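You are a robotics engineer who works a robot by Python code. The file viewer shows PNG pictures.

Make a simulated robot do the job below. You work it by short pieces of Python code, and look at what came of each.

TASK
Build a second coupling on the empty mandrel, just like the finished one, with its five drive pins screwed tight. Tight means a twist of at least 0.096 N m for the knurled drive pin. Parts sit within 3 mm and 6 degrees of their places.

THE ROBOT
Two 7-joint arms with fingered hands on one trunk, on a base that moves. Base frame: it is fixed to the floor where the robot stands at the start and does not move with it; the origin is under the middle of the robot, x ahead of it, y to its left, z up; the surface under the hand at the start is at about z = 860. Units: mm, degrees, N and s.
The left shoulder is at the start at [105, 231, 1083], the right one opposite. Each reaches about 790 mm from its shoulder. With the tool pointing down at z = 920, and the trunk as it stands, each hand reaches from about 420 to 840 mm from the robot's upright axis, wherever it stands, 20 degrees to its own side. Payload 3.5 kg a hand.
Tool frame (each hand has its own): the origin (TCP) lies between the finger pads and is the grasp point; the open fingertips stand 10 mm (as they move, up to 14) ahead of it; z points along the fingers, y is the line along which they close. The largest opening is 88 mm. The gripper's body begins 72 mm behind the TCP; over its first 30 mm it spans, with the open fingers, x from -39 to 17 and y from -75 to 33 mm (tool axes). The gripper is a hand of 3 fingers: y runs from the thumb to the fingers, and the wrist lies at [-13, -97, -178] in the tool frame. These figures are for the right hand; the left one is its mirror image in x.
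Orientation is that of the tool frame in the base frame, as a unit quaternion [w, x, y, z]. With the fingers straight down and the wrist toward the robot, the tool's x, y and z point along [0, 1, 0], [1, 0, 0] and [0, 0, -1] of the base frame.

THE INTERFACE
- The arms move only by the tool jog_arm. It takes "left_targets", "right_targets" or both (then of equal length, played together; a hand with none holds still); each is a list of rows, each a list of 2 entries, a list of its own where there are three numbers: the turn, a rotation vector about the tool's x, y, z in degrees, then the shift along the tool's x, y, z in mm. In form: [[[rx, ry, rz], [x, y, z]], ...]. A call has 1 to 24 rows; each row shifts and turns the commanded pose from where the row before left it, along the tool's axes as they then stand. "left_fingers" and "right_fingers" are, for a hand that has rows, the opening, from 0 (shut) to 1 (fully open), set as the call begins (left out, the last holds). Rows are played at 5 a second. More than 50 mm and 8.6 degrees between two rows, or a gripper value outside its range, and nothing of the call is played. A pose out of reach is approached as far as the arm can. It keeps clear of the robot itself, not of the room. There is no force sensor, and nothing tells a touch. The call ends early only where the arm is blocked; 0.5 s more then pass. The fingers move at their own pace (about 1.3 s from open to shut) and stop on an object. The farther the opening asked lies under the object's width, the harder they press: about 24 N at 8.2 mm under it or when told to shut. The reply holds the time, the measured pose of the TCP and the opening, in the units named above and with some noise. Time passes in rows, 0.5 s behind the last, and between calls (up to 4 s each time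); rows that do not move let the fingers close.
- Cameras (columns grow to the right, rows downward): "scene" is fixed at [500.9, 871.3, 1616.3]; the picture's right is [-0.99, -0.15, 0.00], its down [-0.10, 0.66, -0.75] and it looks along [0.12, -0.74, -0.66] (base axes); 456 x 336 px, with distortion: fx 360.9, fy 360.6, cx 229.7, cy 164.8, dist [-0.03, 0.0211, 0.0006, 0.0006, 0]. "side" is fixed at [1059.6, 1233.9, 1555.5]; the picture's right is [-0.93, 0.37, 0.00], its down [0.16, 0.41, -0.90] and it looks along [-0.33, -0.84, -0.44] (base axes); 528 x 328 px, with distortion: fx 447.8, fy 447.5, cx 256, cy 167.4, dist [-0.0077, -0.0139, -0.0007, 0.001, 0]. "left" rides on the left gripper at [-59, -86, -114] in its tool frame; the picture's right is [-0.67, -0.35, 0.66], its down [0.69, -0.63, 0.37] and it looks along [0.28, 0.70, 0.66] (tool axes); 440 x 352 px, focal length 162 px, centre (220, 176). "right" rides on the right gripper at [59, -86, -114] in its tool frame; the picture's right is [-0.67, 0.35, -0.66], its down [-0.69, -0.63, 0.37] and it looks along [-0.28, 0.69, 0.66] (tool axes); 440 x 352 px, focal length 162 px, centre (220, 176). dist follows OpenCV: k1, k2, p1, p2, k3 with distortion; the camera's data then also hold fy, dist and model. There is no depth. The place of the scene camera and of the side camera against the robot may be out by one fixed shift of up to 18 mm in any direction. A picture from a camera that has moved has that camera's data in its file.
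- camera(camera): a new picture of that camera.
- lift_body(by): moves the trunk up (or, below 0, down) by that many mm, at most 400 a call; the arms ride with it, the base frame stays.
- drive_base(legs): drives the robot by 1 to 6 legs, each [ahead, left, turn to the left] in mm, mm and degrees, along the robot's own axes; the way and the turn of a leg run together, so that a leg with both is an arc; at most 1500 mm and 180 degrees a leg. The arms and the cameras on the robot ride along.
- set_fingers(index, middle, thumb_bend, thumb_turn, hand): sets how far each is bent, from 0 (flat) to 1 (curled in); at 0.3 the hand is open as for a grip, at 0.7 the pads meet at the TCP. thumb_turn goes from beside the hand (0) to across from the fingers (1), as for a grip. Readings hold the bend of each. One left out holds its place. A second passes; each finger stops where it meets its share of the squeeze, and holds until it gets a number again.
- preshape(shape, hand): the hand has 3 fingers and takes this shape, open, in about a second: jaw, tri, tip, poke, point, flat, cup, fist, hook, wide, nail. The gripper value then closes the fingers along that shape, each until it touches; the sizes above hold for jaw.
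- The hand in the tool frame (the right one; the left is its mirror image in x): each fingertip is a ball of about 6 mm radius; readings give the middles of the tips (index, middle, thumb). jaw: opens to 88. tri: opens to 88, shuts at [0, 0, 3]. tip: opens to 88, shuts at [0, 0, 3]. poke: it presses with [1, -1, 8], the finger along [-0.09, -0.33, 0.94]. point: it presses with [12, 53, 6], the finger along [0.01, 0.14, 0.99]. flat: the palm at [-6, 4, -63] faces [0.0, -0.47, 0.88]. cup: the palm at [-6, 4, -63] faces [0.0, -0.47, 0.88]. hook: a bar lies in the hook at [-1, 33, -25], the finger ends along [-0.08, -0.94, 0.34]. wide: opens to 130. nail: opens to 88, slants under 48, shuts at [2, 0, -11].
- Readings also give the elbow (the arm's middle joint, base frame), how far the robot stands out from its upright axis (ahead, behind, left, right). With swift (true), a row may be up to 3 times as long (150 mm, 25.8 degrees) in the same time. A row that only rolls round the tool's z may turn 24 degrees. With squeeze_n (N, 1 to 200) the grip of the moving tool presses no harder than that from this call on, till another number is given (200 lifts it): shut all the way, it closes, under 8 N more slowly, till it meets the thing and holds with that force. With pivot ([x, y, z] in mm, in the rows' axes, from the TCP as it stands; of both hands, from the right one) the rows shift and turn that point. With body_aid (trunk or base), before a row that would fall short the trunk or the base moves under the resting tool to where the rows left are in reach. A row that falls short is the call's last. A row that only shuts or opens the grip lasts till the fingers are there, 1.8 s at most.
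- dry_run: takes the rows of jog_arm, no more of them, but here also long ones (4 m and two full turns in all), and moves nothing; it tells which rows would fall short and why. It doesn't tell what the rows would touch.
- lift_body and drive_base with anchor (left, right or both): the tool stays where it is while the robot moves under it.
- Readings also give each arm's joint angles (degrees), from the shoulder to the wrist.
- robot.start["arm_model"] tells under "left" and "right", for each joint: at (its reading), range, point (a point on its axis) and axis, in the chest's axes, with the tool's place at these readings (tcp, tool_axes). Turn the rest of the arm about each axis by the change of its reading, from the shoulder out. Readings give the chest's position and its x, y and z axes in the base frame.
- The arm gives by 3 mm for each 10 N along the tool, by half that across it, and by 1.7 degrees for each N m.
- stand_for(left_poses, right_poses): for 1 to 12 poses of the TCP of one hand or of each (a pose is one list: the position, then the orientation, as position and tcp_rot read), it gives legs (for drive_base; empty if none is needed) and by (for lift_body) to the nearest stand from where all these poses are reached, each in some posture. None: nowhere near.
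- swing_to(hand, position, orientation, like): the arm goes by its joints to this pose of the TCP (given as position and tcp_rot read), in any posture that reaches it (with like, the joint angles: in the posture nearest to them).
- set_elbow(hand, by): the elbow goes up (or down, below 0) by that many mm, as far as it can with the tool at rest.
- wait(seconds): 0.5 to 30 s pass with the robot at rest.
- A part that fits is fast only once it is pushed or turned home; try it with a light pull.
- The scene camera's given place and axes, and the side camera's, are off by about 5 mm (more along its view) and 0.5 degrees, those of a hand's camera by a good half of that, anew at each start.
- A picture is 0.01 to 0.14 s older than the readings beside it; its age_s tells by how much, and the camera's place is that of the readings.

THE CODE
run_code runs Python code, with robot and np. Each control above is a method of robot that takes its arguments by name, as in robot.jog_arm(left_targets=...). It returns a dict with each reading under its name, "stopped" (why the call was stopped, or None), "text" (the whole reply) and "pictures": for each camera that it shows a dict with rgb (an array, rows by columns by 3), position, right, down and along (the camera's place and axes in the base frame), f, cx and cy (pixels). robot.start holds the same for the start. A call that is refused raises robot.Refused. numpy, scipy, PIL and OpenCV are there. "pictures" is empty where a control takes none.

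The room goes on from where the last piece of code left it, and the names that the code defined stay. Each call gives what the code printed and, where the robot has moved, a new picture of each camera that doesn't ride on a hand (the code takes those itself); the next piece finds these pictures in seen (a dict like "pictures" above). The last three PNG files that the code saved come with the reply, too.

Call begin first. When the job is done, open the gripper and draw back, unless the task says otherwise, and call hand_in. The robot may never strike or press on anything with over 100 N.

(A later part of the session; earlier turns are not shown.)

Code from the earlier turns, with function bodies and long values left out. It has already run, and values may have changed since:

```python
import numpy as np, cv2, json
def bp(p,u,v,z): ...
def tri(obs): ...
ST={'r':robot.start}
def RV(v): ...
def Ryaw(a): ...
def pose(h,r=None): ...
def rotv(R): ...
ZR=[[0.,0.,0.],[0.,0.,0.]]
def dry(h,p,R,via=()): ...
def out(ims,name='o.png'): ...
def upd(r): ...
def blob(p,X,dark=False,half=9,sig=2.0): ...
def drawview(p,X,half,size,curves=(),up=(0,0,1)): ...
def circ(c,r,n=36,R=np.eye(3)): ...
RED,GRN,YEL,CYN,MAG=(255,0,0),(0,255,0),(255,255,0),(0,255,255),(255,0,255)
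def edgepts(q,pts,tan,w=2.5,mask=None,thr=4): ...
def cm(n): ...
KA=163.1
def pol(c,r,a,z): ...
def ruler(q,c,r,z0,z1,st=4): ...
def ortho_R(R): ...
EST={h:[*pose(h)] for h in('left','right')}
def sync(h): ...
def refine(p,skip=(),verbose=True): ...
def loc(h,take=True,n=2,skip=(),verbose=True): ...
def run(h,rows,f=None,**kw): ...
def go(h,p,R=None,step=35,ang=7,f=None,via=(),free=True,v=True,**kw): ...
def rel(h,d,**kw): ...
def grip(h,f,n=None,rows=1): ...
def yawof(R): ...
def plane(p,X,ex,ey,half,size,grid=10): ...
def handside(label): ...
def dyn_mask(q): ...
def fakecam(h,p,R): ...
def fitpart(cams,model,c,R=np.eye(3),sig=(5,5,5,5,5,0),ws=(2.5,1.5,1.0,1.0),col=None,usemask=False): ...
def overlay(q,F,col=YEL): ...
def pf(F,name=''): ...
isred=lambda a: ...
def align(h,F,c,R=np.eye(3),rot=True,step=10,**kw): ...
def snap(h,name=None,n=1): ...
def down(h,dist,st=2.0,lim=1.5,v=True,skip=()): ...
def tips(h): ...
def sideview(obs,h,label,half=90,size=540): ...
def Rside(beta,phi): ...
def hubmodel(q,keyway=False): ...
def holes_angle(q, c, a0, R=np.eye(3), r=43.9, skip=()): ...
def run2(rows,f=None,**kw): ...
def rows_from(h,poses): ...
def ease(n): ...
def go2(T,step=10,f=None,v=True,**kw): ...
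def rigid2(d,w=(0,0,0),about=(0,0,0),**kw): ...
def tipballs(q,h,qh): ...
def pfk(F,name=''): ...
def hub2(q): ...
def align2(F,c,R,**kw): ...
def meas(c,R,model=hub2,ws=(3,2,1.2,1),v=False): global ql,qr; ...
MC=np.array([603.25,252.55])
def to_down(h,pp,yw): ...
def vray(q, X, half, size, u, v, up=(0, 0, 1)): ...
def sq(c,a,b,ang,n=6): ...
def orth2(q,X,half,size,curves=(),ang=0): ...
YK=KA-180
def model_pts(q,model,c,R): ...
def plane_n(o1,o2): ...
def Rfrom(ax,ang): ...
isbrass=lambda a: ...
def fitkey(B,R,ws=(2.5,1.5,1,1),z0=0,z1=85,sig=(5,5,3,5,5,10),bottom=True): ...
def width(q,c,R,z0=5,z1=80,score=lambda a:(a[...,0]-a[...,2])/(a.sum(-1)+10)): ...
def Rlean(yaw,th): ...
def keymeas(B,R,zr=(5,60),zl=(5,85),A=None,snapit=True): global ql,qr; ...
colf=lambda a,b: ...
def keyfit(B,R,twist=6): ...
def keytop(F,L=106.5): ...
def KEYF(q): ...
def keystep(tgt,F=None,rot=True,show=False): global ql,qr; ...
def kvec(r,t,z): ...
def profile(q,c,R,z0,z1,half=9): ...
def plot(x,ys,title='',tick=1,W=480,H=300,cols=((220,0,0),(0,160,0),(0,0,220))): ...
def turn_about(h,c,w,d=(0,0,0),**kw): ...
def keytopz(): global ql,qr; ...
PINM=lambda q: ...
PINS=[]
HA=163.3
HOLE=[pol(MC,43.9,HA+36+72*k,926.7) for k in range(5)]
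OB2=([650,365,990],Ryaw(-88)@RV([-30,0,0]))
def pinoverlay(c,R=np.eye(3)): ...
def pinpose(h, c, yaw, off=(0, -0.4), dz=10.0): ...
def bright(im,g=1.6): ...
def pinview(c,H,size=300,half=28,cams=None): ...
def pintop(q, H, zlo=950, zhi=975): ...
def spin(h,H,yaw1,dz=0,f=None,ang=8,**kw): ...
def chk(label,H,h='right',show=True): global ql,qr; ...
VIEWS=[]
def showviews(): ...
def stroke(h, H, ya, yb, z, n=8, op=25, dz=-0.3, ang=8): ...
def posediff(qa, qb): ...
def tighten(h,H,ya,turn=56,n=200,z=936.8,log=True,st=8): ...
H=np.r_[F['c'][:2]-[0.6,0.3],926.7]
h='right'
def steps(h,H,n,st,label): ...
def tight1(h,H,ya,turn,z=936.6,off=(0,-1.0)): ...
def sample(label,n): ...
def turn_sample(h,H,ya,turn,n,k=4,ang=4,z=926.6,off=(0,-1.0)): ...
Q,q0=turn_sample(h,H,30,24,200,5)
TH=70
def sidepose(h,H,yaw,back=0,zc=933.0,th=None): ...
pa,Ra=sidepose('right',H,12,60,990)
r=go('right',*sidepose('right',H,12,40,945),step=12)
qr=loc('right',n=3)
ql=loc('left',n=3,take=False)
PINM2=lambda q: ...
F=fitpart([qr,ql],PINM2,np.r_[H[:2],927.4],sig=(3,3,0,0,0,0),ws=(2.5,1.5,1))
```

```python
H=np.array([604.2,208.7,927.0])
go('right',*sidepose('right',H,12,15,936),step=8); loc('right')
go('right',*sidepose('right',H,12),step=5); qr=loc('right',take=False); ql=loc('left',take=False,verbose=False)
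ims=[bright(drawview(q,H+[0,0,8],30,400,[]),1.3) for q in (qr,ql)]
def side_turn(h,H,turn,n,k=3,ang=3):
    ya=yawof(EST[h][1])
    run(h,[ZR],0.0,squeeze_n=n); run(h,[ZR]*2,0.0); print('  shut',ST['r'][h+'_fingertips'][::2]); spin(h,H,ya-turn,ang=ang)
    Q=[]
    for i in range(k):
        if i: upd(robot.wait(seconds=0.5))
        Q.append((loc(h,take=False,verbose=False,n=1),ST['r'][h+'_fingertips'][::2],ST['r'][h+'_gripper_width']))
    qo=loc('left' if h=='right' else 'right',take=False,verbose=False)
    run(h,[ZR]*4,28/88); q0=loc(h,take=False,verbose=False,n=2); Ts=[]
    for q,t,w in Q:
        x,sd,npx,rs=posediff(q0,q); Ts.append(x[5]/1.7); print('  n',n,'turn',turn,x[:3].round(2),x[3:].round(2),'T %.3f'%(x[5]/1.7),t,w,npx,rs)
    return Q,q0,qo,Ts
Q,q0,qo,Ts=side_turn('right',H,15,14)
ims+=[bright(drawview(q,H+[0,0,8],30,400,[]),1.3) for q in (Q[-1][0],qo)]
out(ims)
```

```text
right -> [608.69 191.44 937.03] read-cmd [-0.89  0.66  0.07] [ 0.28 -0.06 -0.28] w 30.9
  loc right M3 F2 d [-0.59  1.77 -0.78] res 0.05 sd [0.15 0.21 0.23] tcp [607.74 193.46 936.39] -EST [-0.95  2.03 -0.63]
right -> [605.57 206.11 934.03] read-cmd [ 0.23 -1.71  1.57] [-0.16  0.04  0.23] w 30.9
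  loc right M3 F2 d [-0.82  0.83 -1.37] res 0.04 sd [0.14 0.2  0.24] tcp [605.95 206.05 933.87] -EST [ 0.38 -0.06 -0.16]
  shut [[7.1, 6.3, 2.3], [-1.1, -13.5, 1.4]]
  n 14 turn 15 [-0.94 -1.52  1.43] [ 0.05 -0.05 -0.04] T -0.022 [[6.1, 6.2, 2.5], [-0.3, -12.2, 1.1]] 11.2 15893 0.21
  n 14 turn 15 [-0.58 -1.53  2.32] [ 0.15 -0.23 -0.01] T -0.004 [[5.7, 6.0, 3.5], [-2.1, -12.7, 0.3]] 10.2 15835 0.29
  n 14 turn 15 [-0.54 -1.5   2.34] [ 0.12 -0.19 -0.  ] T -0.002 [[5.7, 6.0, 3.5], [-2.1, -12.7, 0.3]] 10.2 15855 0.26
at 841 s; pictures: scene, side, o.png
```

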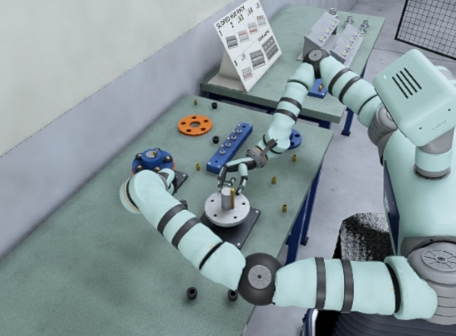

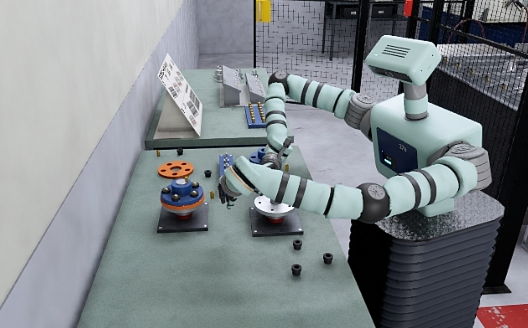

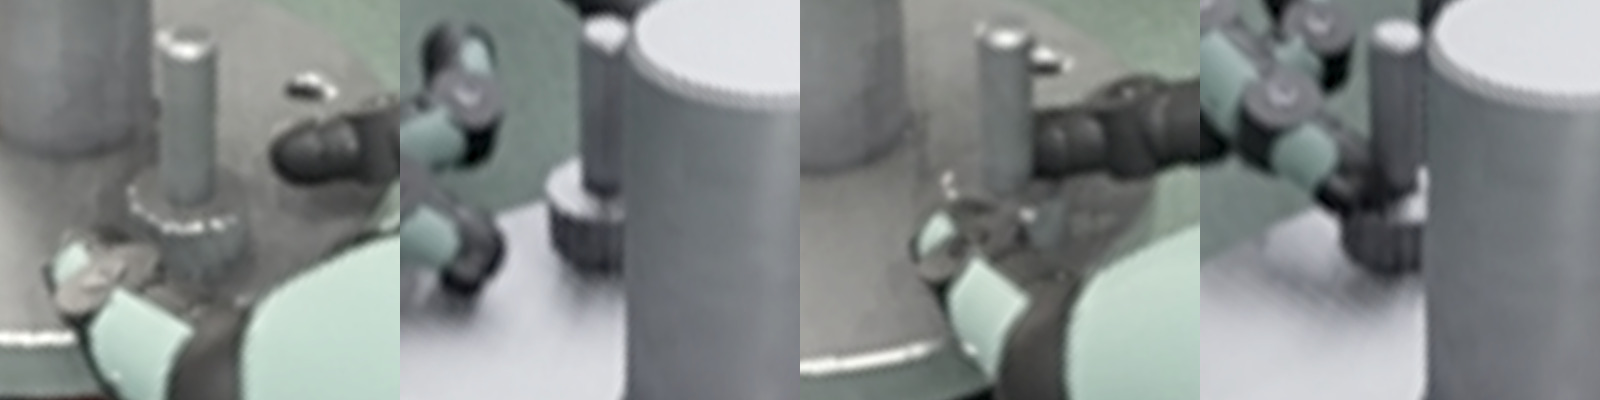

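```python
h='right'
run(h,[ZR]*3,34/88)
go(h,*sidepose(h,H,0,3,932.8),step=5,v=False); upd(robot.wait(seconds=0.5)); loc(h); go(h,*sidepose(h,H,0,3,932.8),v=False); tips(h)
R_=EST[h][1]; ey=R_[:,1].copy(); ez=R_[:,2].copy(); ez[2]=0; ez/=np.linalg.norm(ez)
def force(lag,R):
    l=R.T@lag; return R@(l*np.array([6.67,6.67,3.33]))
def report(label):
    q=loc(h,take=False,verbose=False,n=1); lag=q['tcp']-EST[h][0]; Fw=force(lag,R_); th=np.array(ST['r'][h+'_fingertips'][2])
    print(label,'lag',lag,'Fy %.1f Fz %.1f'%(Fw@ey,Fw@ez),'thumb',th,'world',q['tcp']+q['R']@th-H,q['nlm']); return q,Fw
rel(h,ey*8,v=False,free=False); report('in 8')
for i in range(6):
    rel(h,ey*2,v=False,free=False); q,Fw=report('in %d'%(10+2*i))
    if Fw@ey<-17: break
ql=loc('left',take=False,verbose=False)
out([bright(drawview(q_,H+[0,0,8],30,400,[]),1.3) for q_ in (q,ql)])
```

```text
loc right M3 F2 d [ 0.74  1.66 -1.13] res 0.07 sd [0.12 0.21 0.28] tcp [606.28 202.69 934.  ] -EST [ 1.28 -0.19  0.17]
   right tip 33.7 [0.54, 0.93, 0.54, 1.0] [[-0.5, 21.8, 4.0], [-7.1, -2.4, -40.1], [0.1, -24.0, 1.9]]
in 8 lag [ 0.08 -1.8   2.07] Fy 0.5 Fz -4.5 thumb [  0.1 -24.    1.9] world [-15.11  -5.67   8.33] 1
in 10 lag [-1.08 -1.36  1.22] Fy -7.2 Fz -3.8 thumb [  0.1 -24.    1.9] world [-14.27  -5.24   7.48] 1
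in 12 lag [-1.04 -1.2   1.77] Fy -7.0 Fz -2.6 thumb [ -0.3 -25.6   2.3] world [-13.83  -4.8    7.54] 1
in 14 lag [-1.33 -1.59  1.06] Fy -8.8 Fz -4.8 thumb [ -0.1 -25.9   2.8] world [-12.41  -4.69   6.83] 0
in 16 lag [-0.79 -2.58  1.69] Fy -5.3 Fz -7.8 thumb [  0.7 -25.5   3.3] world [-9.48 -5.    8.02] 0
in 18 lag [-1.29 -3.3   0.58] Fy -8.6 Fz -11.7 thumb [ -0.8 -26.1   3. ] world [-8.59 -6.52  5.64] 0
in 20 lag [-3.06 -2.48  0.85] Fy -20.4 Fz -8.3 thumb [ -0.1 -27.2   2.7] world [-9.45 -5.75  6.73] 0
at 848 s; pictures: scene, side, o.png
```

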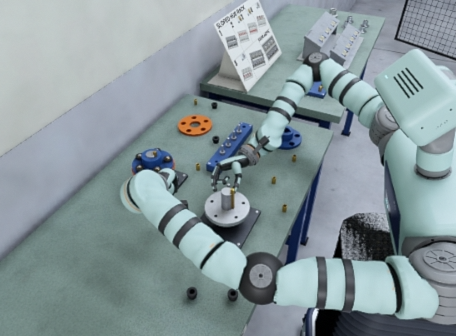

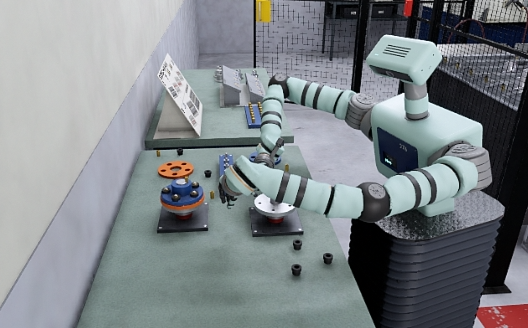

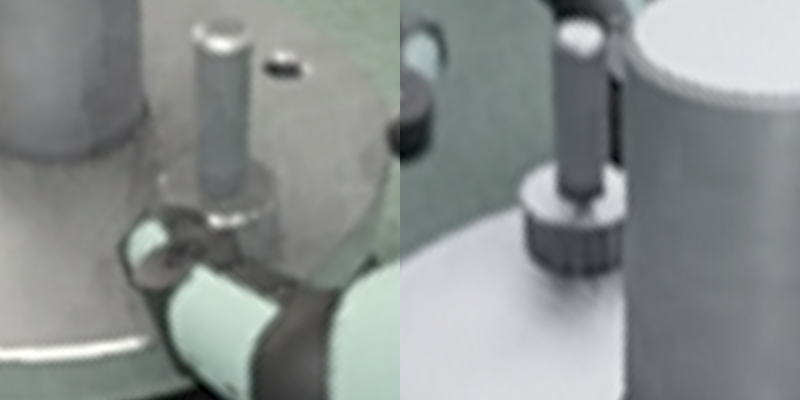

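```python
q0=q; p0=EST[h][0].copy()
for i in range(7):
    rel(h,ez*2,v=False,free=False); q=loc(h,take=False,verbose=False,n=2); x=posediff(q0,q)[0]
    th=np.array(ST['r'][h+'_fingertips'][2]); print(2*i+2,'moved',x[:3].round(2),'rot',x[3:].round(2),'thumb',th,ST['r'][h+'_gripper_width'])
ql=loc('left',take=False,verbose=False); ims=[bright(drawview(q_,H+[0,0,8],30,400,[]),1.3) for q_ in (q,ql)]
qa=q
run(h,[ZR]*5,70/88); qb=loc(h,take=False,verbose=False,n=2); x=posediff(qb,qa)[0]; Fw=force(x[:3],R_); print('held-free',x.round(2),'F on hand',Fw)
out(ims)
```

```text
2 moved [-0.77  0.32  0.38] rot [ 0.03 -0.02  0.07] thumb [  0.  -26.3   3.2] 34.7
4 moved [-1.51  1.49  0.19] rot [ 0.08 -0.    0.2 ] thumb [  0.  -26.3   3.2] 34.0
6 moved [-2.05  2.6   0.56] rot [ 0.09 -0.02  0.28] thumb [ -1.  -25.4   3.2] 33.7
8 moved [-2.44  3.49  1.29] rot [0.06 0.02 0.34] thumb [ -0.1 -24.7   2.9] 33.6
10 moved [-2.57  9.8   0.  ] rot [ 0.01 -0.16  0.55] thumb [ -0.6 -24.6   2.6] 32.7
12 moved [-2.03 13.37 -0.24] rot [ 0.07 -0.33  0.27] thumb [  1.  -22.8   1.9] 32.1
14 moved [-1.8  15.09 -0.  ] rot [ 0.01 -0.37  0.21] thumb [  0.5 -22.1   2. ] 32.0
held-free [-4.5   0.33 -0.07 -0.18  0.09  0.29] F on hand [-29.98   1.15  -0.08]
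at 854 s; pictures: scene, side, o.png
```

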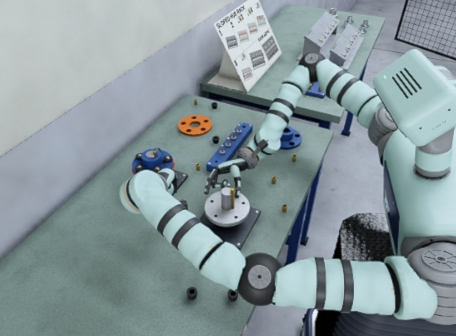

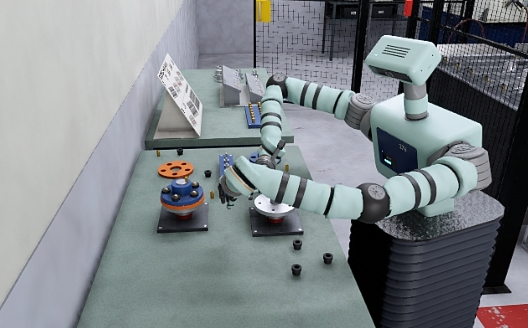

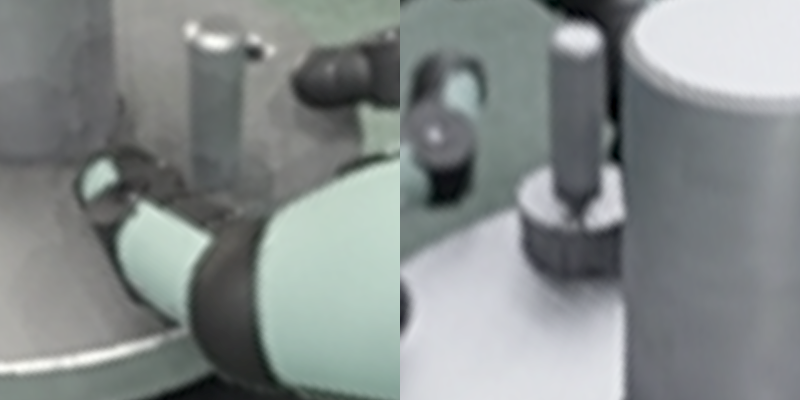

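```python
rel('right',-35*ez+[0,0,6]-6*ey,step=10,v=False)
go('right',[620,120,1010],Ryaw(10),via=[(EST['right'][0]+[0,-10,50],None)],f=0.4)
upd(robot.preshape(shape='tri',hand='right'))
def pickpin(h,c,yaw):
    go(h,[c[0],c[1],950],Ryaw(yaw),f=32/88,via=[([c[0],c[1],985],Ryaw(yaw))],v=False); loc(h,verbose=False)
    go(h,*pinpose(h,[c[0],c[1],900],yaw,off=(0,-1)),step=10,v=False); loc(h,verbose=False)
    go(h,*pinpose(h,[c[0],c[1],887.5],yaw,off=(0,-1)),step=5,v=False); q=loc(h)
    e=q['tcp']-pinpose(h,[c[0],c[1],887.5],yaw,off=(0,-1))[0]
    if np.abs(e).max()>0.7: go(h,*pinpose(h,[c[0],c[1],887.5],yaw,off=(0,-1)),v=False); q=loc(h)
    run(h,[ZR],0.0,squeeze_n=8); run(h,[ZR]*3,0.0); q=loc(h,take=False,verbose=False); tips(h)
    dz=q['tcp'][2]-887.7
    rel(h,[0,0,14],step=3,v=False); rel(h,[0,0,36],step=12,v=False); tips(h); q=loc(h,verbose=False,n=3)
    return dz,q
for k,(ya,yb) in {2:(112,20),4:(76,-4),0:(160,84),3:(18,-76)}.items():
    Hk=HOLE[k]; path=[(np.r_[Hk[:2],1010],Ryaw((ya+yb)/2)),(np.r_[Hk[:2],940],Ryaw((ya+yb)/2)),(np.r_[Hk[:2],940],Ryaw(ya)),(np.r_[Hk[:2],940],Ryaw((ya+yb)/2)),(np.r_[Hk[:2],940],Ryaw(yb))]
    print(k,dry('right',*path[-1],via=path[:-1]).split('\n')[0][:170])
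dz,q=pickpin('right',PINS[1],YK); print(dz)
out(bright(drawview(q,q['tcp'],30,400,pinoverlay(q['tcp']-[0,0,dz])),1.3))
```

```text
! right hand out of reach, approached as far as the arm can : row 7 (row 7: joint 3, 5 at its end (1 is at the shoulder); short by 3.0 mm and 3.0 degrees)
Traceback (most recent call last):
  File "code113", line 3, in <module>
    go('right',[620,120,1010],Ryaw(10),via=[(EST['right'][0]+[0,-10,50],None)],f=0.4)
    ~~^^^^^^^^^^^^^^^^^^^^^^^^^^^^^^^^^^^^^^^^^^^^^^^^^^^^^^^^^^^^^^^^^^^^^^^^^^^^^^^
  File "code26", line 64, in go
    r=run(h,rows,f,**kw); e,w=err(h,*EST[h])
  File "code26", line 51, in run
    sync(h); raise RuntimeError('move fell short at %s'%pose(h)[0])
             ^^^^^^^^^^^^^^^^^^^^^^^^^^^^^^^^^^^^^^^^^^^^^^^^^^^^^^
RuntimeError: move fell short at [619.8 150.5 997.9]
at 857 s; pictures: scene, side
```

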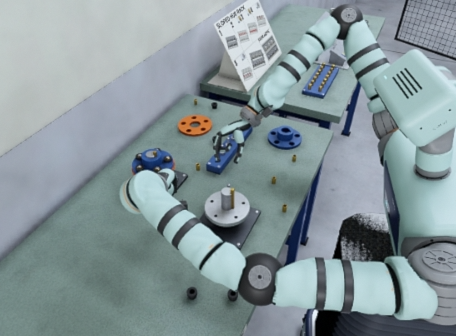

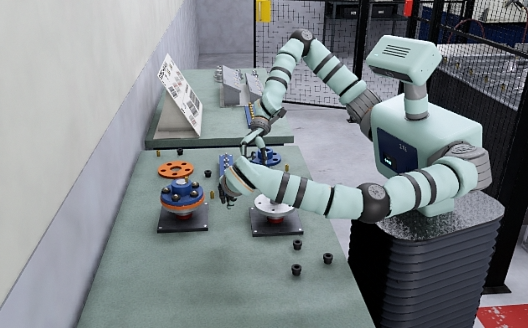

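```python
print(ST['r']['right_joint angles'],ST['r']['right_elbow'],pose('right')[0],rotv(pose('right')[1]@Ryaw(10).T))
Rn=EST['right'][1]
print(dry('right',[600,60,1120],Rn).split('\n')[0])
print(dry('right',[600,60,1120],Rlean(0,45)).split('\n')[0])
print(dry('right',[600,20,1170],Rlean(0,45)).split('\n')[0])
```

```text
[155.2, 70.4, -148.4, 119.9, 150.8, 1.0, 25.5] [336.5, -133.3, 1283.1] [619.8 150.5 997.9] [40.93  3.58 -5.18]
every row is in reach
every row is in reach
every row is in reach
at 857 s; pictures: scene, side
```

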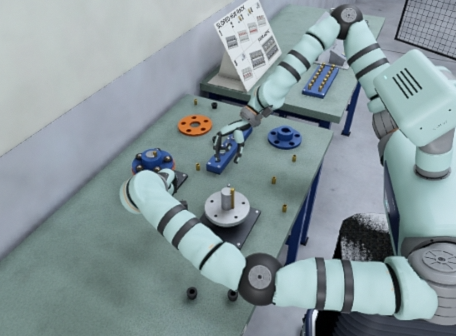

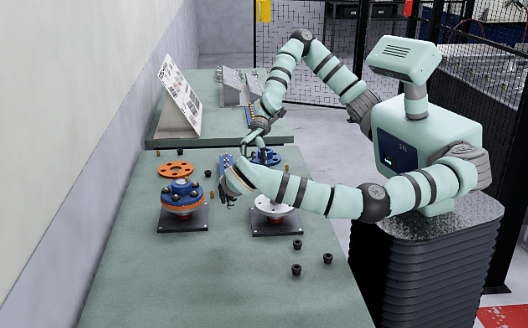

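```python
go('right',[600,20,1170],Rlean(0,45),via=[([610,110,1060],Rn)]); print(ST['r']['right_joint angles'])
to_down('right',[600,0,1170],5)
upd(robot.preshape(shape='tri',hand='right'))
def pickpin(h,c,yaw):
    go(h,[c[0],c[1],950],Ryaw(yaw),f=32/88,via=[([c[0],c[1],1010],Ryaw(yaw))],v=False); loc(h,verbose=False)
    go(h,*pinpose(h,[c[0],c[1],900],yaw,off=(0,-1)),step=10,v=False); loc(h,verbose=False)
    go(h,*pinpose(h,[c[0],c[1],887.5],yaw,off=(0,-1)),step=5,v=False); q=loc(h)
    e=q['tcp']-pinpose(h,[c[0],c[1],887.5],yaw,off=(0,-1))[0]
    if np.abs(e).max()>0.7: go(h,*pinpose(h,[c[0],c[1],887.5],yaw,off=(0,-1)),v=False); q=loc(h)
    run(h,[ZR],0.0,squeeze_n=8); run(h,[ZR]*3,0.0); q=loc(h,take=False,verbose=False); tips(h)
    dz=q['tcp'][2]-887.7
    rel(h,[0,0,14],step=3,v=False); rel(h,[0,0,36],step=12,v=False); tips(h); q=loc(h,verbose=False,n=3)
    return dz,q
for k,(ya,yb) in {2:(112,20),4:(76,-4),0:(160,84),3:(18,-76)}.items():
    Hk=HOLE[k]; path=[(np.r_[Hk[:2],1010],Ryaw((ya+yb)/2)),(np.r_[Hk[:2],940],Ryaw((ya+yb)/2)),(np.r_[Hk[:2],940],Ryaw(ya)),(np.r_[Hk[:2],940],Ryaw((ya+yb)/2)),(np.r_[Hk[:2],940],Ryaw(yb))]
    print(k,dry('right',*path[-1],via=path[:-1]).split('\n')[0][:170])
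dz,q=pickpin('right',PINS[1],YK); print(dz)
out(bright(drawview(q,q['tcp'],30,400,pinoverlay(q['tcp']-[0,0,dz])),1.3))
```

```text
right -> [ 600.   20. 1170.] read-cmd [-0.5  0.4 -0.1] [-0.1   0.24 -0.16] w 35.4
[151.2, 101.5, -112.6, 104.9, 145.3, -58.9, 59.4]
[ 113.32   83.93  -53.22  100.86  130.46 -115.14   78.8 ] 0.036462924829708115
[114.0, 84.7, -53.9, 101.5, 130.6, -114.5, 78.6] [601.6, -0.2, 1170.3] [338.5, -199.0, 1194.5]
2 every row is in reach
4 every row is in reach
0 right hand would fall short: row 5 (row 5: joint 5 at its end (1 is at the shoulder); short by 0.0 mm and 11.0 degrees; another posture of the arm reaches the last pose; 
3 right hand would fall short: row 9 (row 9: the arm would meet the robot's body; short by 0.0 mm and 5.0 degrees; another posture of the arm reaches the last pose; with bo
  loc right F2 K1 K2 K3 K4 d [-0.07 -1.67 -1.92] res 0.22 sd [0.13 0.09 0.16] tcp [663.01  -1.89 897.96] -EST [-0.27  0.74  0.46]
  loc right F2 K1 K2 K3 K4 d [-0.56  0.97 -1.78] res 0.23 sd [0.13 0.1  0.17] tcp [662.89  -2.7  898.42] -EST [-0.39 -0.06  0.92]
   right tri 10.3 [0.65, 0.65, 0.65, 1.0] [[7.3, 10.4, 4.4], [-7.0, 11.8, 3.1], [0.8, -13.6, 3.2]]
   right tri 11.0 [0.65, 0.65, 0.65, 1.0] [[7.0, 9.7, 4.0], [-7.0, 11.8, 3.1], [1.1, -12.5, 1.6]]
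9.632320827970602
at 871 s; pictures: scene, side, o.png
```

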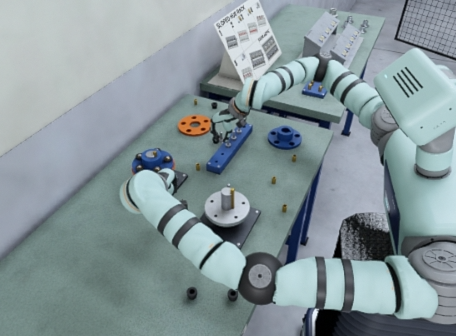

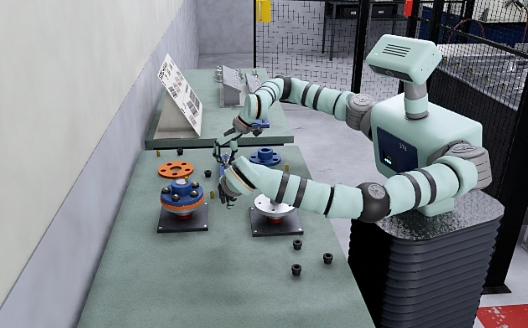

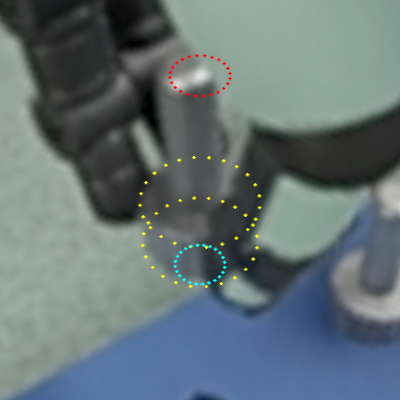

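```python
def hubangle(cams,skip,a0=None):
    a0=HA if a0 is None else a0; A=[]
    for q in cams:
        for k in range(5):
            if k in skip: continue
            X=pol(MC,43.9,a0+36+72*k,926.7); b=blob(q,X,dark=True,half=7)
            if b is None or b[1]<25 or q['mask'][int(b[0][1]),int(b[0][0])]: continue
            Y=bp(q,*b[0],926.7)[:2]; dv=(q['position'][:2]-Y); Y=Y-0.45*dv/np.linalg.norm(dv)
            d=Y-MC; r_=np.linalg.norm(d); a=(np.degrees(np.arctan2(d[1],d[0]))-36-72*k)%360
            if abs(r_-43.9)<1.0 and abs(a-KA)<4: A.append((q['h'][0],k,round(r_,1),round(a,1)))
    print('  holes',A); return float(np.median([a[3] for a in A])) if A else a0
go('right',[660,170,1000],Ryaw(50),via=[([660,40,1000],Ryaw(0))],step=25); qr=loc('right',n=3); ql=loc('left',n=3,take=False)
HA=hubangle([qr,ql],[1]); print(HA)
HOLE=[pol(MC,43.9,HA+36+72*k,926.7) for k in range(5)]; H=HOLE[2]
def overhole(h,H,yaw,dz,off=(0,-0.4)):
    go(h,*pinpose(h,H+[0,0,72],yaw,off,dz),step=25,v=False); loc(h,verbose=False)
    go(h,*pinpose(h,H+[0,0,20],yaw,off,dz),step=12,v=False); loc(h,verbose=False)
    go(h,*pinpose(h,H+[0,0,9],yaw,off,dz),step=6,v=False); q=loc(h); tips(h)
overhole('right',H,66,dz)
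qr=loc('right',take=False,verbose=False,n=3); ql=loc('left',n=3,take=False,verbose=False)
c0=np.r_[H[:2],qr['tcp'][2]-dz]; print(qr['tcp']-pinpose('right',c0,66,dz=dz)[0])
out([bright(drawview(q,H+[0,0,20],30,500,pinoverlay(c0)+[(circ(H,4.1,24),GRN)]),1.3) for q in (qr,ql)])
```

```text
right -> [ 660.  170. 1000.] read-cmd [-0.5  0.4  0.6] [-0.08 -0.22 -0.24] w 11.0
  loc right M2 M3 F2 K1 K2 d [-0.13  0.01 -0.05] res 0.13 sd [0.2  0.2  0.21] tcp [659.86 171.08 999.99] -EST [ 0.04  0.94 -0.22]
  loc left M1 F2 K1 K2 d [-0.87 -0.19  0.09] res 0.11 sd [0.16 0.2  0.39] tcp [746.5  262.49 960.44] -EST [-0.12  0.38  0.21]
  holes [('r', 0, np.float64(43.7), np.float64(165.1)), ('r', 4, np.float64(44.8), np.float64(165.4)), ('l', 2, np.float64(44.3), np.float64(165.9)), ('l', 3, np.float64(43.6), np.float64(166.0))]
165.65
  loc right M2 M3 F1 d [0.02 0.3  0.3 ] res 0.06 sd [0.13 0.13 0.23] tcp [645.98 241.9  946.32] -EST [ 0.03 -0.13  0.99]
   right tri 10.9 [0.66, 0.66, 0.65, 1.0] [[8.1, 9.3, 3.4], [-8.2, 11.6, 1.4], [0.2, -12.9, 3.0]]
[ 0.04 -0.14  0.  ]
at 878 s; pictures: scene, side, o.png
```

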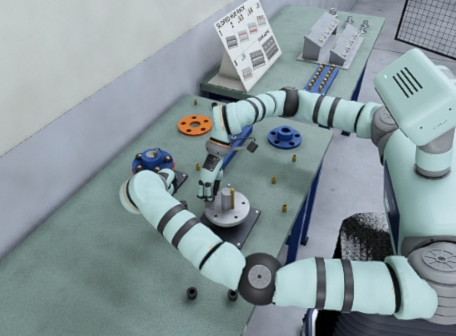

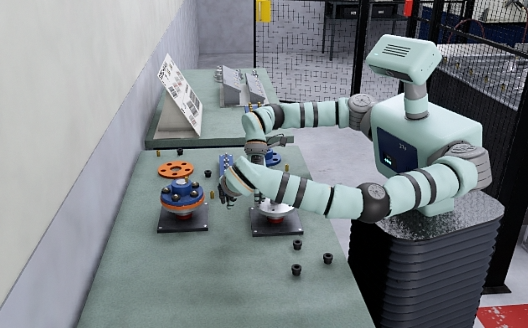

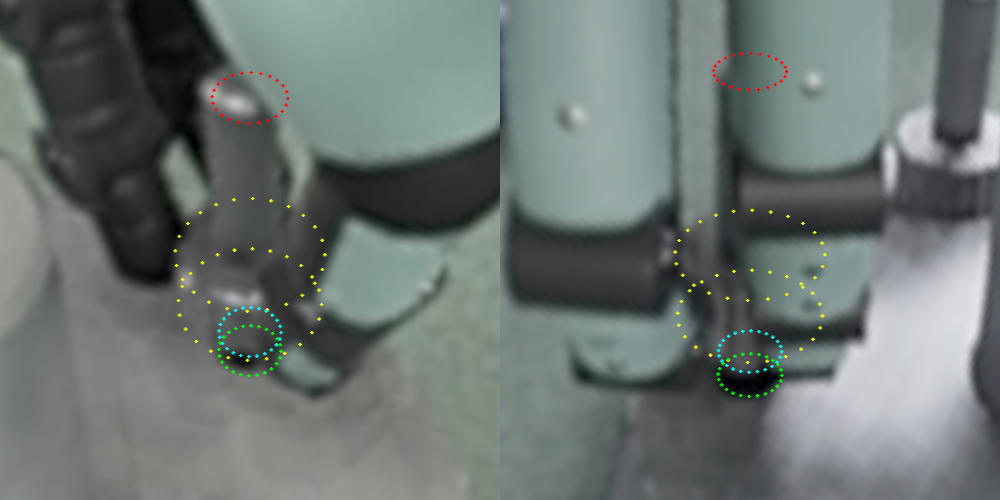

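```python
def lagof(h):
    q=loc(h,take=False,verbose=False,n=2); return q['tcp']-EST[h][0],q
def engage(h,H,ya,yb,dz):
    z_touch=932.6+dz
    for z in (z_touch+0.8,z_touch-0.6,z_touch-1.8):
        go(h,np.r_[EST[h][0][:2],z],None,v=False,free=False); l,q=lagof(h); print('  down',round(z,1),l,q['nlm'])
    spin(h,H,ya); l,q=lagof(h); print('  ccw',l,q['nlm'])
    spin(h,H,yb,-0.2); l,q=lagof(h); print('  cw',l,q['nlm'],ST['r'][h+'_fingertips']); zlo=q['tcp'][2]
    VIEWS.clear(); chk('in',H,h)
    rel(h,[0,0,2.5],v=False,free=False); rel(h,[0,0,1.5],v=False,free=False); l,q=lagof(h); print('  pull: hand rose',round(q['tcp'][2]-zlo,2),'of 4.0; lag',l)
    chk('pull',H,h)
    rel(h,[0,0,-2.6],v=False,free=False)
    return q['tcp'][2]-zlo
R_=EST['right'][1]; dl=R_@np.array([0.825,0.566,0]); 
turn_about('right',c0+[0,0,3],-3.0*np.cross([0,0,1],dl))
engage('right',H,110,22,dz)
showviews()
```

```text
down 943.0 [-0.44  0.32 -0.76] 3
  down 941.6 [-0.33  0.44  0.06] 3
  down 940.4 [-0.43  0.59  0.71] 3
  ccw [-0.84  0.32  0.99] 2
  cw [-1.04  1.94 -0.59] 4 [[7.1, 7.7, 2.4], [-6.8, 12.7, 3.5], [-0.9, -13.6, 3.0]]
in yaw 22 z 940.23 lag [-1.04  1.93 -0.59] 4 top 966.2 [[7.1, 7.7, 2.4], [-6.8, 12.7, 3.5], [-0.9, -13.6, 3.0]]
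  pull: hand rose 1.18 of 4.0; lag [-1.22  1.26 -3.41]
pull yaw 22 z 944.23 lag [-1.22  1.26 -3.41] 4 top 966.2 [[7.1, 7.7, 2.4], [-6.8, 12.7, 3.5], [-1.0, -13.1, 1.9]]
at 885 s; pictures: scene, side, o.png
```

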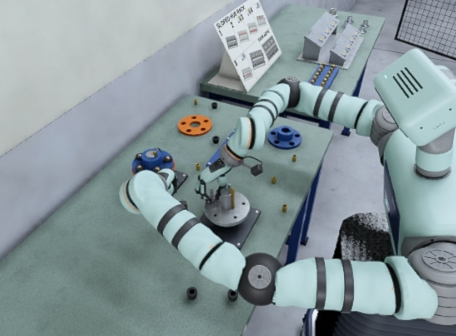

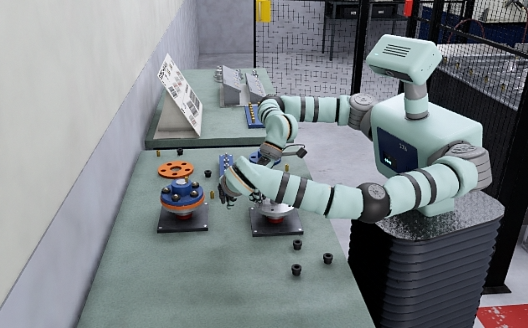

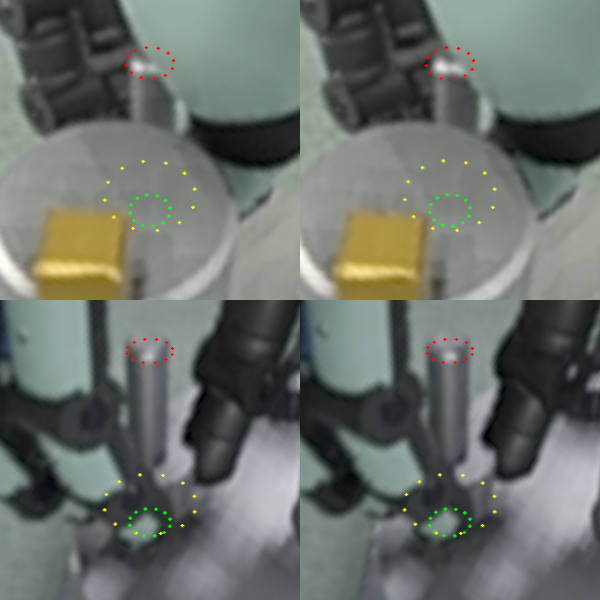

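```python
def rundown(h,H,ya,yb,i0,i1,per=0.27,z0=941.0,n=8):
    L_=[]
    for i in range(i0,i1):
        stroke(h,H,ya,yb,max(z0-per*i,937.0),n=n,dz=-0.2)
        qo=loc('left' if h=='right' else 'right',take=False,verbose=False,n=2); zt=pintop(qo,H); L_.append(zt)
        t=ST['r'][h+'_fingertips']; print(i,zt,[round(t[0][1]-t[1][1],1),t[2][0]],end=' | ')
    print(); return L_
L_=rundown('right',H,110,21,0,15)
chk('now',H); showviews()
```

```text
0 966.65 [0.3, -1.5] | 1 966.5 [0.0, -1.6] | 2 966.2 [0.7, 0.1] | 3 965.75 [-1.3, -0.3] | 4 965.6 [3.0, -0.9] | 5 965.45 [1.5, -0.4] | 6 964.9 [-1.2, -0.6] | 7 964.2 [0.6, -0.8] | 8 964.3 [1.0, 0.2] | 9 966.55 [1.2, -1.3] | 10 962.85 [2.6, -0.1] | 11 965.2 [-1.9, 0.6] | 12 965.8 [-1.3, 0.2] | 13 966.5 [-4.2, 0.4] | 14 960.65 [2.7, 0.5] | 
now yaw 21 z 937.02 lag [ 0.08 -1.44 -1.16] 4 top 960.6 [[7.2, 13.4, 2.6], [-7.1, 10.7, 1.7], [0.5, -11.8, 2.6]]
at 1023 s; pictures: scene, side, o.png
```

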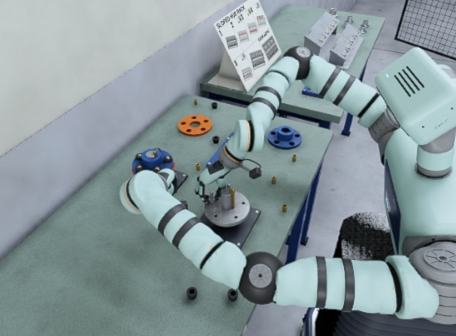

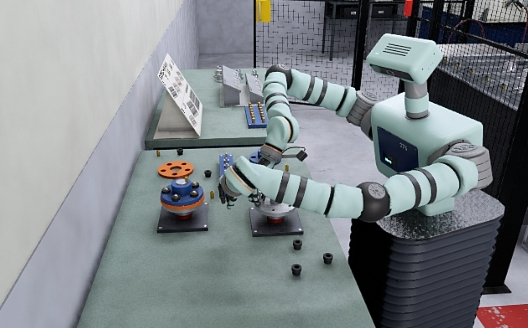

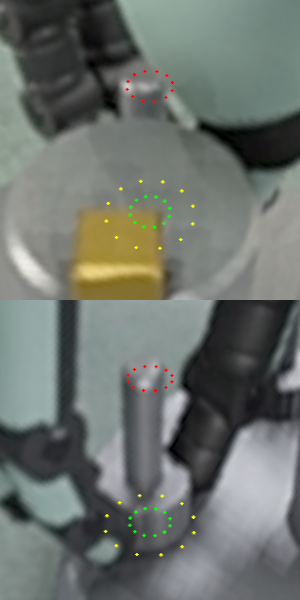

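```python
L_=rundown('right',H,110,21,15,18)
def leave(h,H,yaw):
    run(h,[ZR]*3,26/88); spin(h,H,yaw,ang=12); rel(h,[0,0,75],step=12,v=False)
PINM3=lambda q:[dict(t='c',z=9.5,r=8.5,arc='far',span=120,ds=1.0),dict(t='c',z=0.3,r=8.5,arc='near',span=70,ds=1.0),dict(t='s',z0=14,z1=32,r=3.7),dict(t='c',z=34.2,r=3.5,arc='far',span=80,ds=0.7)]
def pinshow(ks,cams,size=400):
    ims=[]
    for k in ks:
        c=np.r_[HOLE[k][:2],927.4]; F=fitpart(cams,PINM3,c,sig=(3,3,3,0,0,0),ws=(2.5,1.5,1)); d=F['c'][:2]-MC
        print('pin',k,F['c'],'r %.1f ang %.1f'%(np.linalg.norm(d),(np.degrees(np.arctan2(d[1],d[0]))-36-72*k)%360),F['res'],F['n'])
        ims+=[bright(drawview(q,c+[0,0,16],26,size,[overlay(q,F)]),1.3) for q in cams]
    return ims
leave('right',H,66)
go('right',[650,140,965],Ryaw(45)@RV([-10,0,0]),via=[([650,160,1010],Ryaw(50))]); qr=loc('right',n=4); ql=loc('left',n=4,take=False)
out(pinshow([1,2],[qr,ql]))
```

```text
15 960.4 [0.3, -0.4] | 16 961.2 [-0.4, -2.6] | 17 962.75 [-0.3, -2.9] | 
right -> [650. 140. 965.] read-cmd [-1.2 -2.   0.4] [-0.36 -0.42 -0.15] w 26.6
  loc right M2 M3 K1 K2 d [-0.22  1.33 -1.24] res 0.13 sd [0.16 0.16 0.16] tcp [650.34 137.65 964.7 ] -EST [ 0.76 -1.65 -0.44]
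  loc left M1 F2 K1 K2 d [-0.38  0.4  -0.48] res 0.14 sd [0.16 0.2  0.4 ] tcp [746.42 261.73 960.97] -EST [-0.2  -0.38  0.75]
pin 1 [603.28 208.23 927.31] r 44.3 ang 162.0 0.2 [56, 47]
pin 2 [645.7  240.04 925.72] r 44.3 ang 163.6 0.18 [83, 71]
at 1058 s; pictures: scene, side, o.png
```

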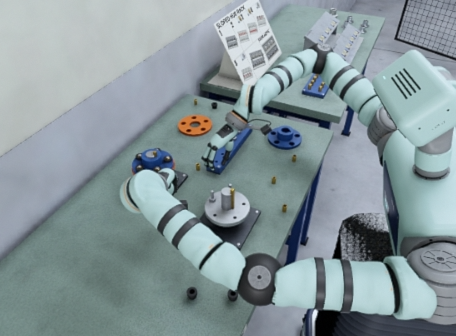

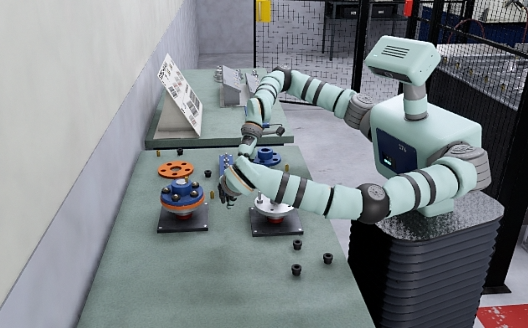

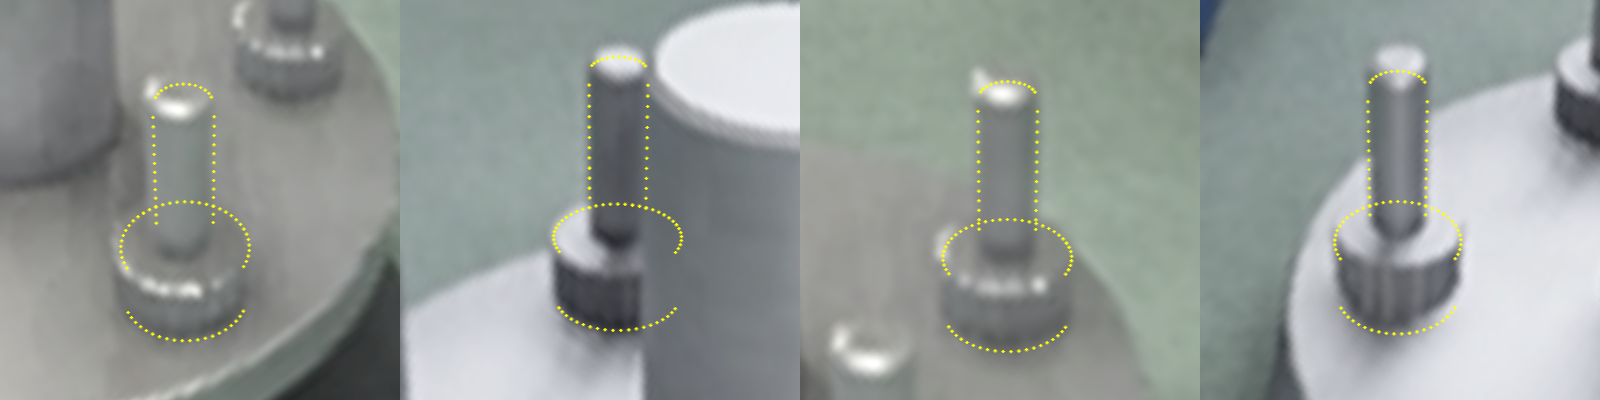

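```python
for k,(a,b) in {1:((178,100),(218,62)),2:((203,90),(200,60))}.items():
    X=np.r_[HOLE[k][:2],927.4+16]; print(k,tri([vray(qr,X,26,400,*a),vray(ql,X,26,400,*b)]))
def toptri(k,cams,z0=962):
    X=np.r_[HOLE[k][:2],z0]
    for it in range(2):
        obs=[]
        for q in cams:
            b=blob(q,X,half=6,sig=1.5)
            if b is not None: obs.append((q,*b[0]))
        X,e=tri(obs)
    return X,e
print(toptri(1,[qr,ql]),toptri(2,[qr,ql]))
```

```text
1 (array([602.86, 208.06, 962.21]), [0.34, 0.34])
2 (array([644.39, 238.44, 962.22]), [0.59, 0.59])
(array([602.04, 208.22, 962.36]), [0.57, 0.57]) (array([644.17, 239.23, 962.23]), [0.89, 0.89])
at 1058 s; pictures: none, as the robot has not moved
```

```python
def snug(h,H,ya,turn=30,n=14,reps=2):
    Ts=[]
    for i in range(reps):
        spin(h,H,ya,ang=12); loc(h,verbose=False); go(h,*pinpose(h,np.r_[H[:2],926.8],ya,off=(0,-1.0)),v=False,free=False)
        run(h,[ZR],0.0,squeeze_n=n); run(h,[ZR]*2,0.0); spin(h,H,ya-turn,ang=4)
        qa=loc(h,take=False,verbose=False,n=2); t=ST['r'][h+'_fingertips']
        run(h,[ZR]*4,26/88); qb=loc(h,take=False,verbose=False,n=2); x,sd,npx,rs=posediff(qb,qa)
        print('  snug',x[:3].round(2),x[3:].round(2),'T %.3f'%(x[5]/1.7),t,npx); Ts.append(x[5]/1.7)
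    return Ts
H=np.array([644.8,239.0,926.7])
go('right',*pinpose('right',H+[0,0,72],66),via=[([650,170,1005],Ryaw(55))],v=False); loc('right',verbose=False)
go('right',*pinpose('right',H+[0,0,8],66),step=12,v=False); loc('right',verbose=False)
snug('right',H,85,reps=3)
leave('right',H,66)
go('right',[650,120,1010],Ryaw(20),v=False)
dz,q=pickpin('right',PINS[3],YK); print(dz)
out(bright(drawview(q,q['tcp'],30,400,pinoverlay(q['tcp']-[0,0,dz])),1.3))
```

```text
snug [-1.43  1.1  -0.52] [0.11 0.06 0.13] T 0.078 [[7.7, 8.1, 3.8], [-7.7, 10.6, 2.9], [-3.6, -13.5, 2.1]] 32109
  snug [-1.26  0.4  -0.44] [ 0.09 -0.    0.18] T 0.106 [[7.0, 7.3, 3.4], [-7.7, 10.4, 3.0], [-3.5, -13.9, 1.6]] 32313
  snug [-1.25  1.17 -0.42] [0.08 0.08 0.14] T 0.084 [[6.5, 6.6, 3.1], [-6.6, 10.5, 4.1], [-3.9, -14.0, 1.7]] 32386
  loc right K1 K2 K3 K4 d [0.89 0.7  0.14] res 0.19 sd [0.1  0.14 0.11] tcp [640.02 -83.07 897.53] -EST [0.79 0.25 0.03]
  loc right K1 K2 K3 K4 d [ 0.    0.17 -1.81] res 0.18 sd [0.1  0.14 0.11] tcp [639.24 -83.49 897.69] -EST [ 0.   -0.17  0.19]
   right tri 11.6 [0.66, 0.67, 0.62, 1.0] [[7.1, 10.4, 3.9], [-7.1, 10.0, 3.0], [-0.6, -15.3, 2.5]]
   right tri 12.1 [0.66, 0.68, 0.62, 1.0] [[7.1, 10.4, 3.9], [-7.4, 8.4, 3.3], [-0.1, -15.1, 2.2]]
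10.02259232198503
at 1099 s; pictures: scene, side, o.png
```

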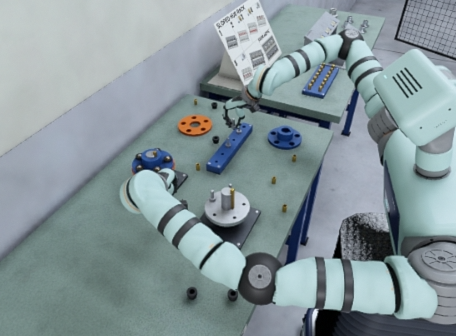

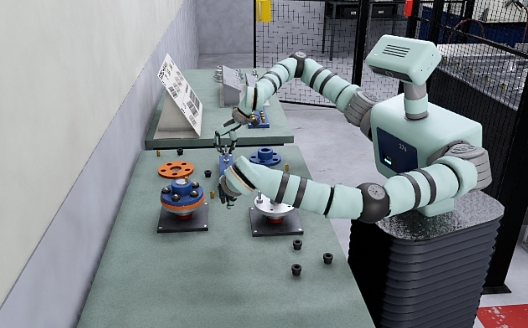

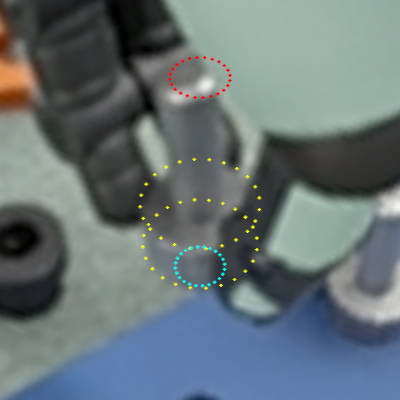

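```python
go('left',*OB2,via=[([720,340,1000],OB2[1])],v=False)
go('right',[560,180,1010],Ryaw(35),via=[([620,20,1010],Ryaw(0))],step=25,v=False); qr=loc('right',n=3); ql=loc('left',n=3)
HA=hubangle([qr,ql],[1,2]); print(HA)
HOLE=[pol(MC,43.9,HA+36+72*k,926.7) for k in range(5)]; H=HOLE[4]
go('right',[545,270,1020],Ryaw(36),v=False)
overhole('right',H,36,dz,off=(0,-1.0))
qr=loc('right',take=False,verbose=False,n=3); ql=loc('left',n=3,take=False,verbose=False)
c0=np.r_[H[:2],qr['tcp'][2]-dz]; print(qr['tcp']-pinpose('right',c0,36,(0,-1.0),dz)[0])
out([bright(drawview(q,H+[0,0,20],30,500,pinoverlay(c0)+[(circ(H,4.1,24),GRN)]),1.3) for q in (qr,ql)])
```

```text
loc right M2 M3 M4 K1 K2 d [ 0.71 -0.93 -0.73] res 0.08 sd [0.22 0.25 0.28] tcp [ 561.99  179.88 1010.64] -EST [1.46 0.09 0.12]
  loc left M1 M3 M4 K2 d [-0.66 -0.14 -1.09] res 0.11 sd [0.23 0.34 0.37] tcp [649.86 366.54 991.19] -EST [-0.6   0.94  0.56]
  holes [('r', 0, np.float64(43.2), np.float64(160.8)), ('r', 4, np.float64(44.0), np.float64(159.4)), ('l', 0, np.float64(44.0), np.float64(161.7)), ('l', 3, np.float64(43.4), np.float64(160.0)), ('l', 4, np.float64(43.3), np.float64(161.1))]
160.8
  loc right M3 M4 F2 d [ 0.82 -0.78 -1.38] res 0.21 sd [0.16 0.17 0.3 ] tcp [578.18 290.05 946.39] -EST [-0.82  0.86  0.67]
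   right tri 9.6 [0.68, 0.68, 0.66, 1.0] [[7.8, 9.1, 3.3], [-7.5, 9.1, 3.4], [-1.6, -14.8, 3.0]]
[-0.81  0.86  0.  ]
at 1109 s; pictures: scene, side, o.png
```

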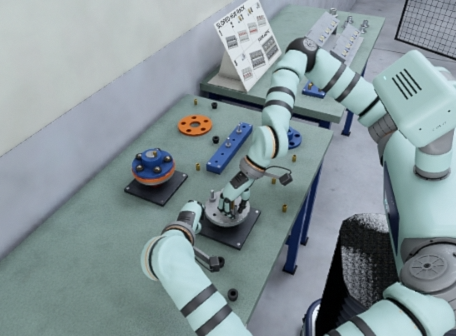

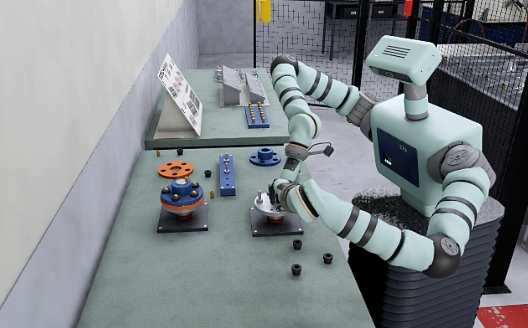

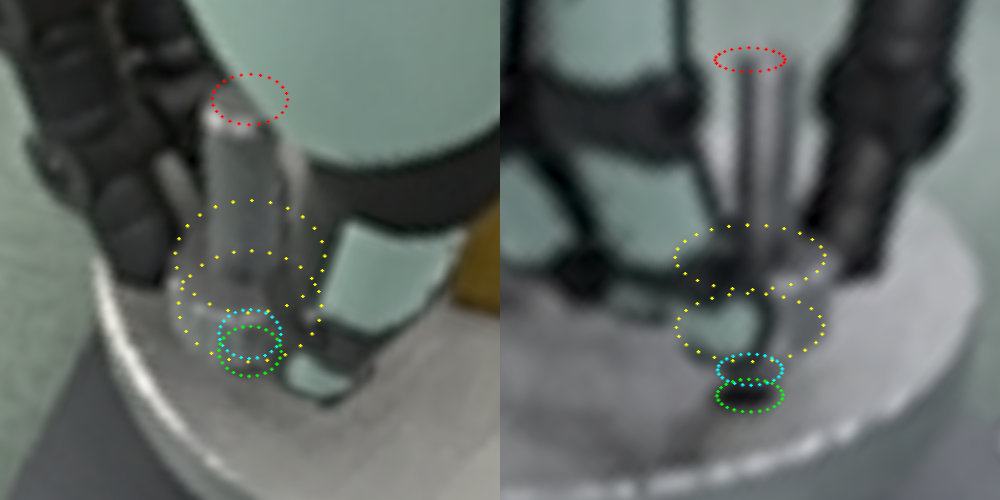

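```python
rel('right',[2.0,-1.0,0],v=False,free=False)
qr=loc('right',take=False,verbose=False,n=3); ql=loc('left',n=3,take=False,verbose=False)
c0=np.r_[H[:2],qr['tcp'][2]-dz]
out([bright(drawview(q,H+[0,0,20],30,400,pinoverlay(c0)+[(circ(H,4.1,24),GRN)]),1.3) for q in (qr,ql)],'a.png')
engage('right',H,74,-3,dz)
showviews()
```

```text
down 943.4 [0.67 0.37 0.88] 3
  down 942.0 [ 0.4  -0.03  0.01] 3
  down 940.8 [ 0.43 -0.38  0.56] 3
  ccw [ 0.13 -0.1   0.89] 3
  cw [0.24 1.06 0.28] 4 [[6.8, 9.1, 2.7], [-7.0, 10.1, 2.4], [-2.5, -14.8, 2.2]]
in yaw -3 z 940.62 lag [0.24 1.07 0.29] 4 top 967.0 [[6.8, 9.1, 2.7], [-7.0, 10.1, 2.4], [-2.5, -14.8, 2.2]]
  pull: hand rose 1.64 of 4.0; lag [ 0.25  1.33 -2.08]
pull yaw -3 z 944.62 lag [ 0.24  1.34 -2.06] 4 top 968.15 [[6.9, 9.3, 3.2], [-8.2, 10.6, 2.3], [-0.9, -13.4, 3.2]]
at 1117 s; pictures: scene, side, a.png, o.png
```

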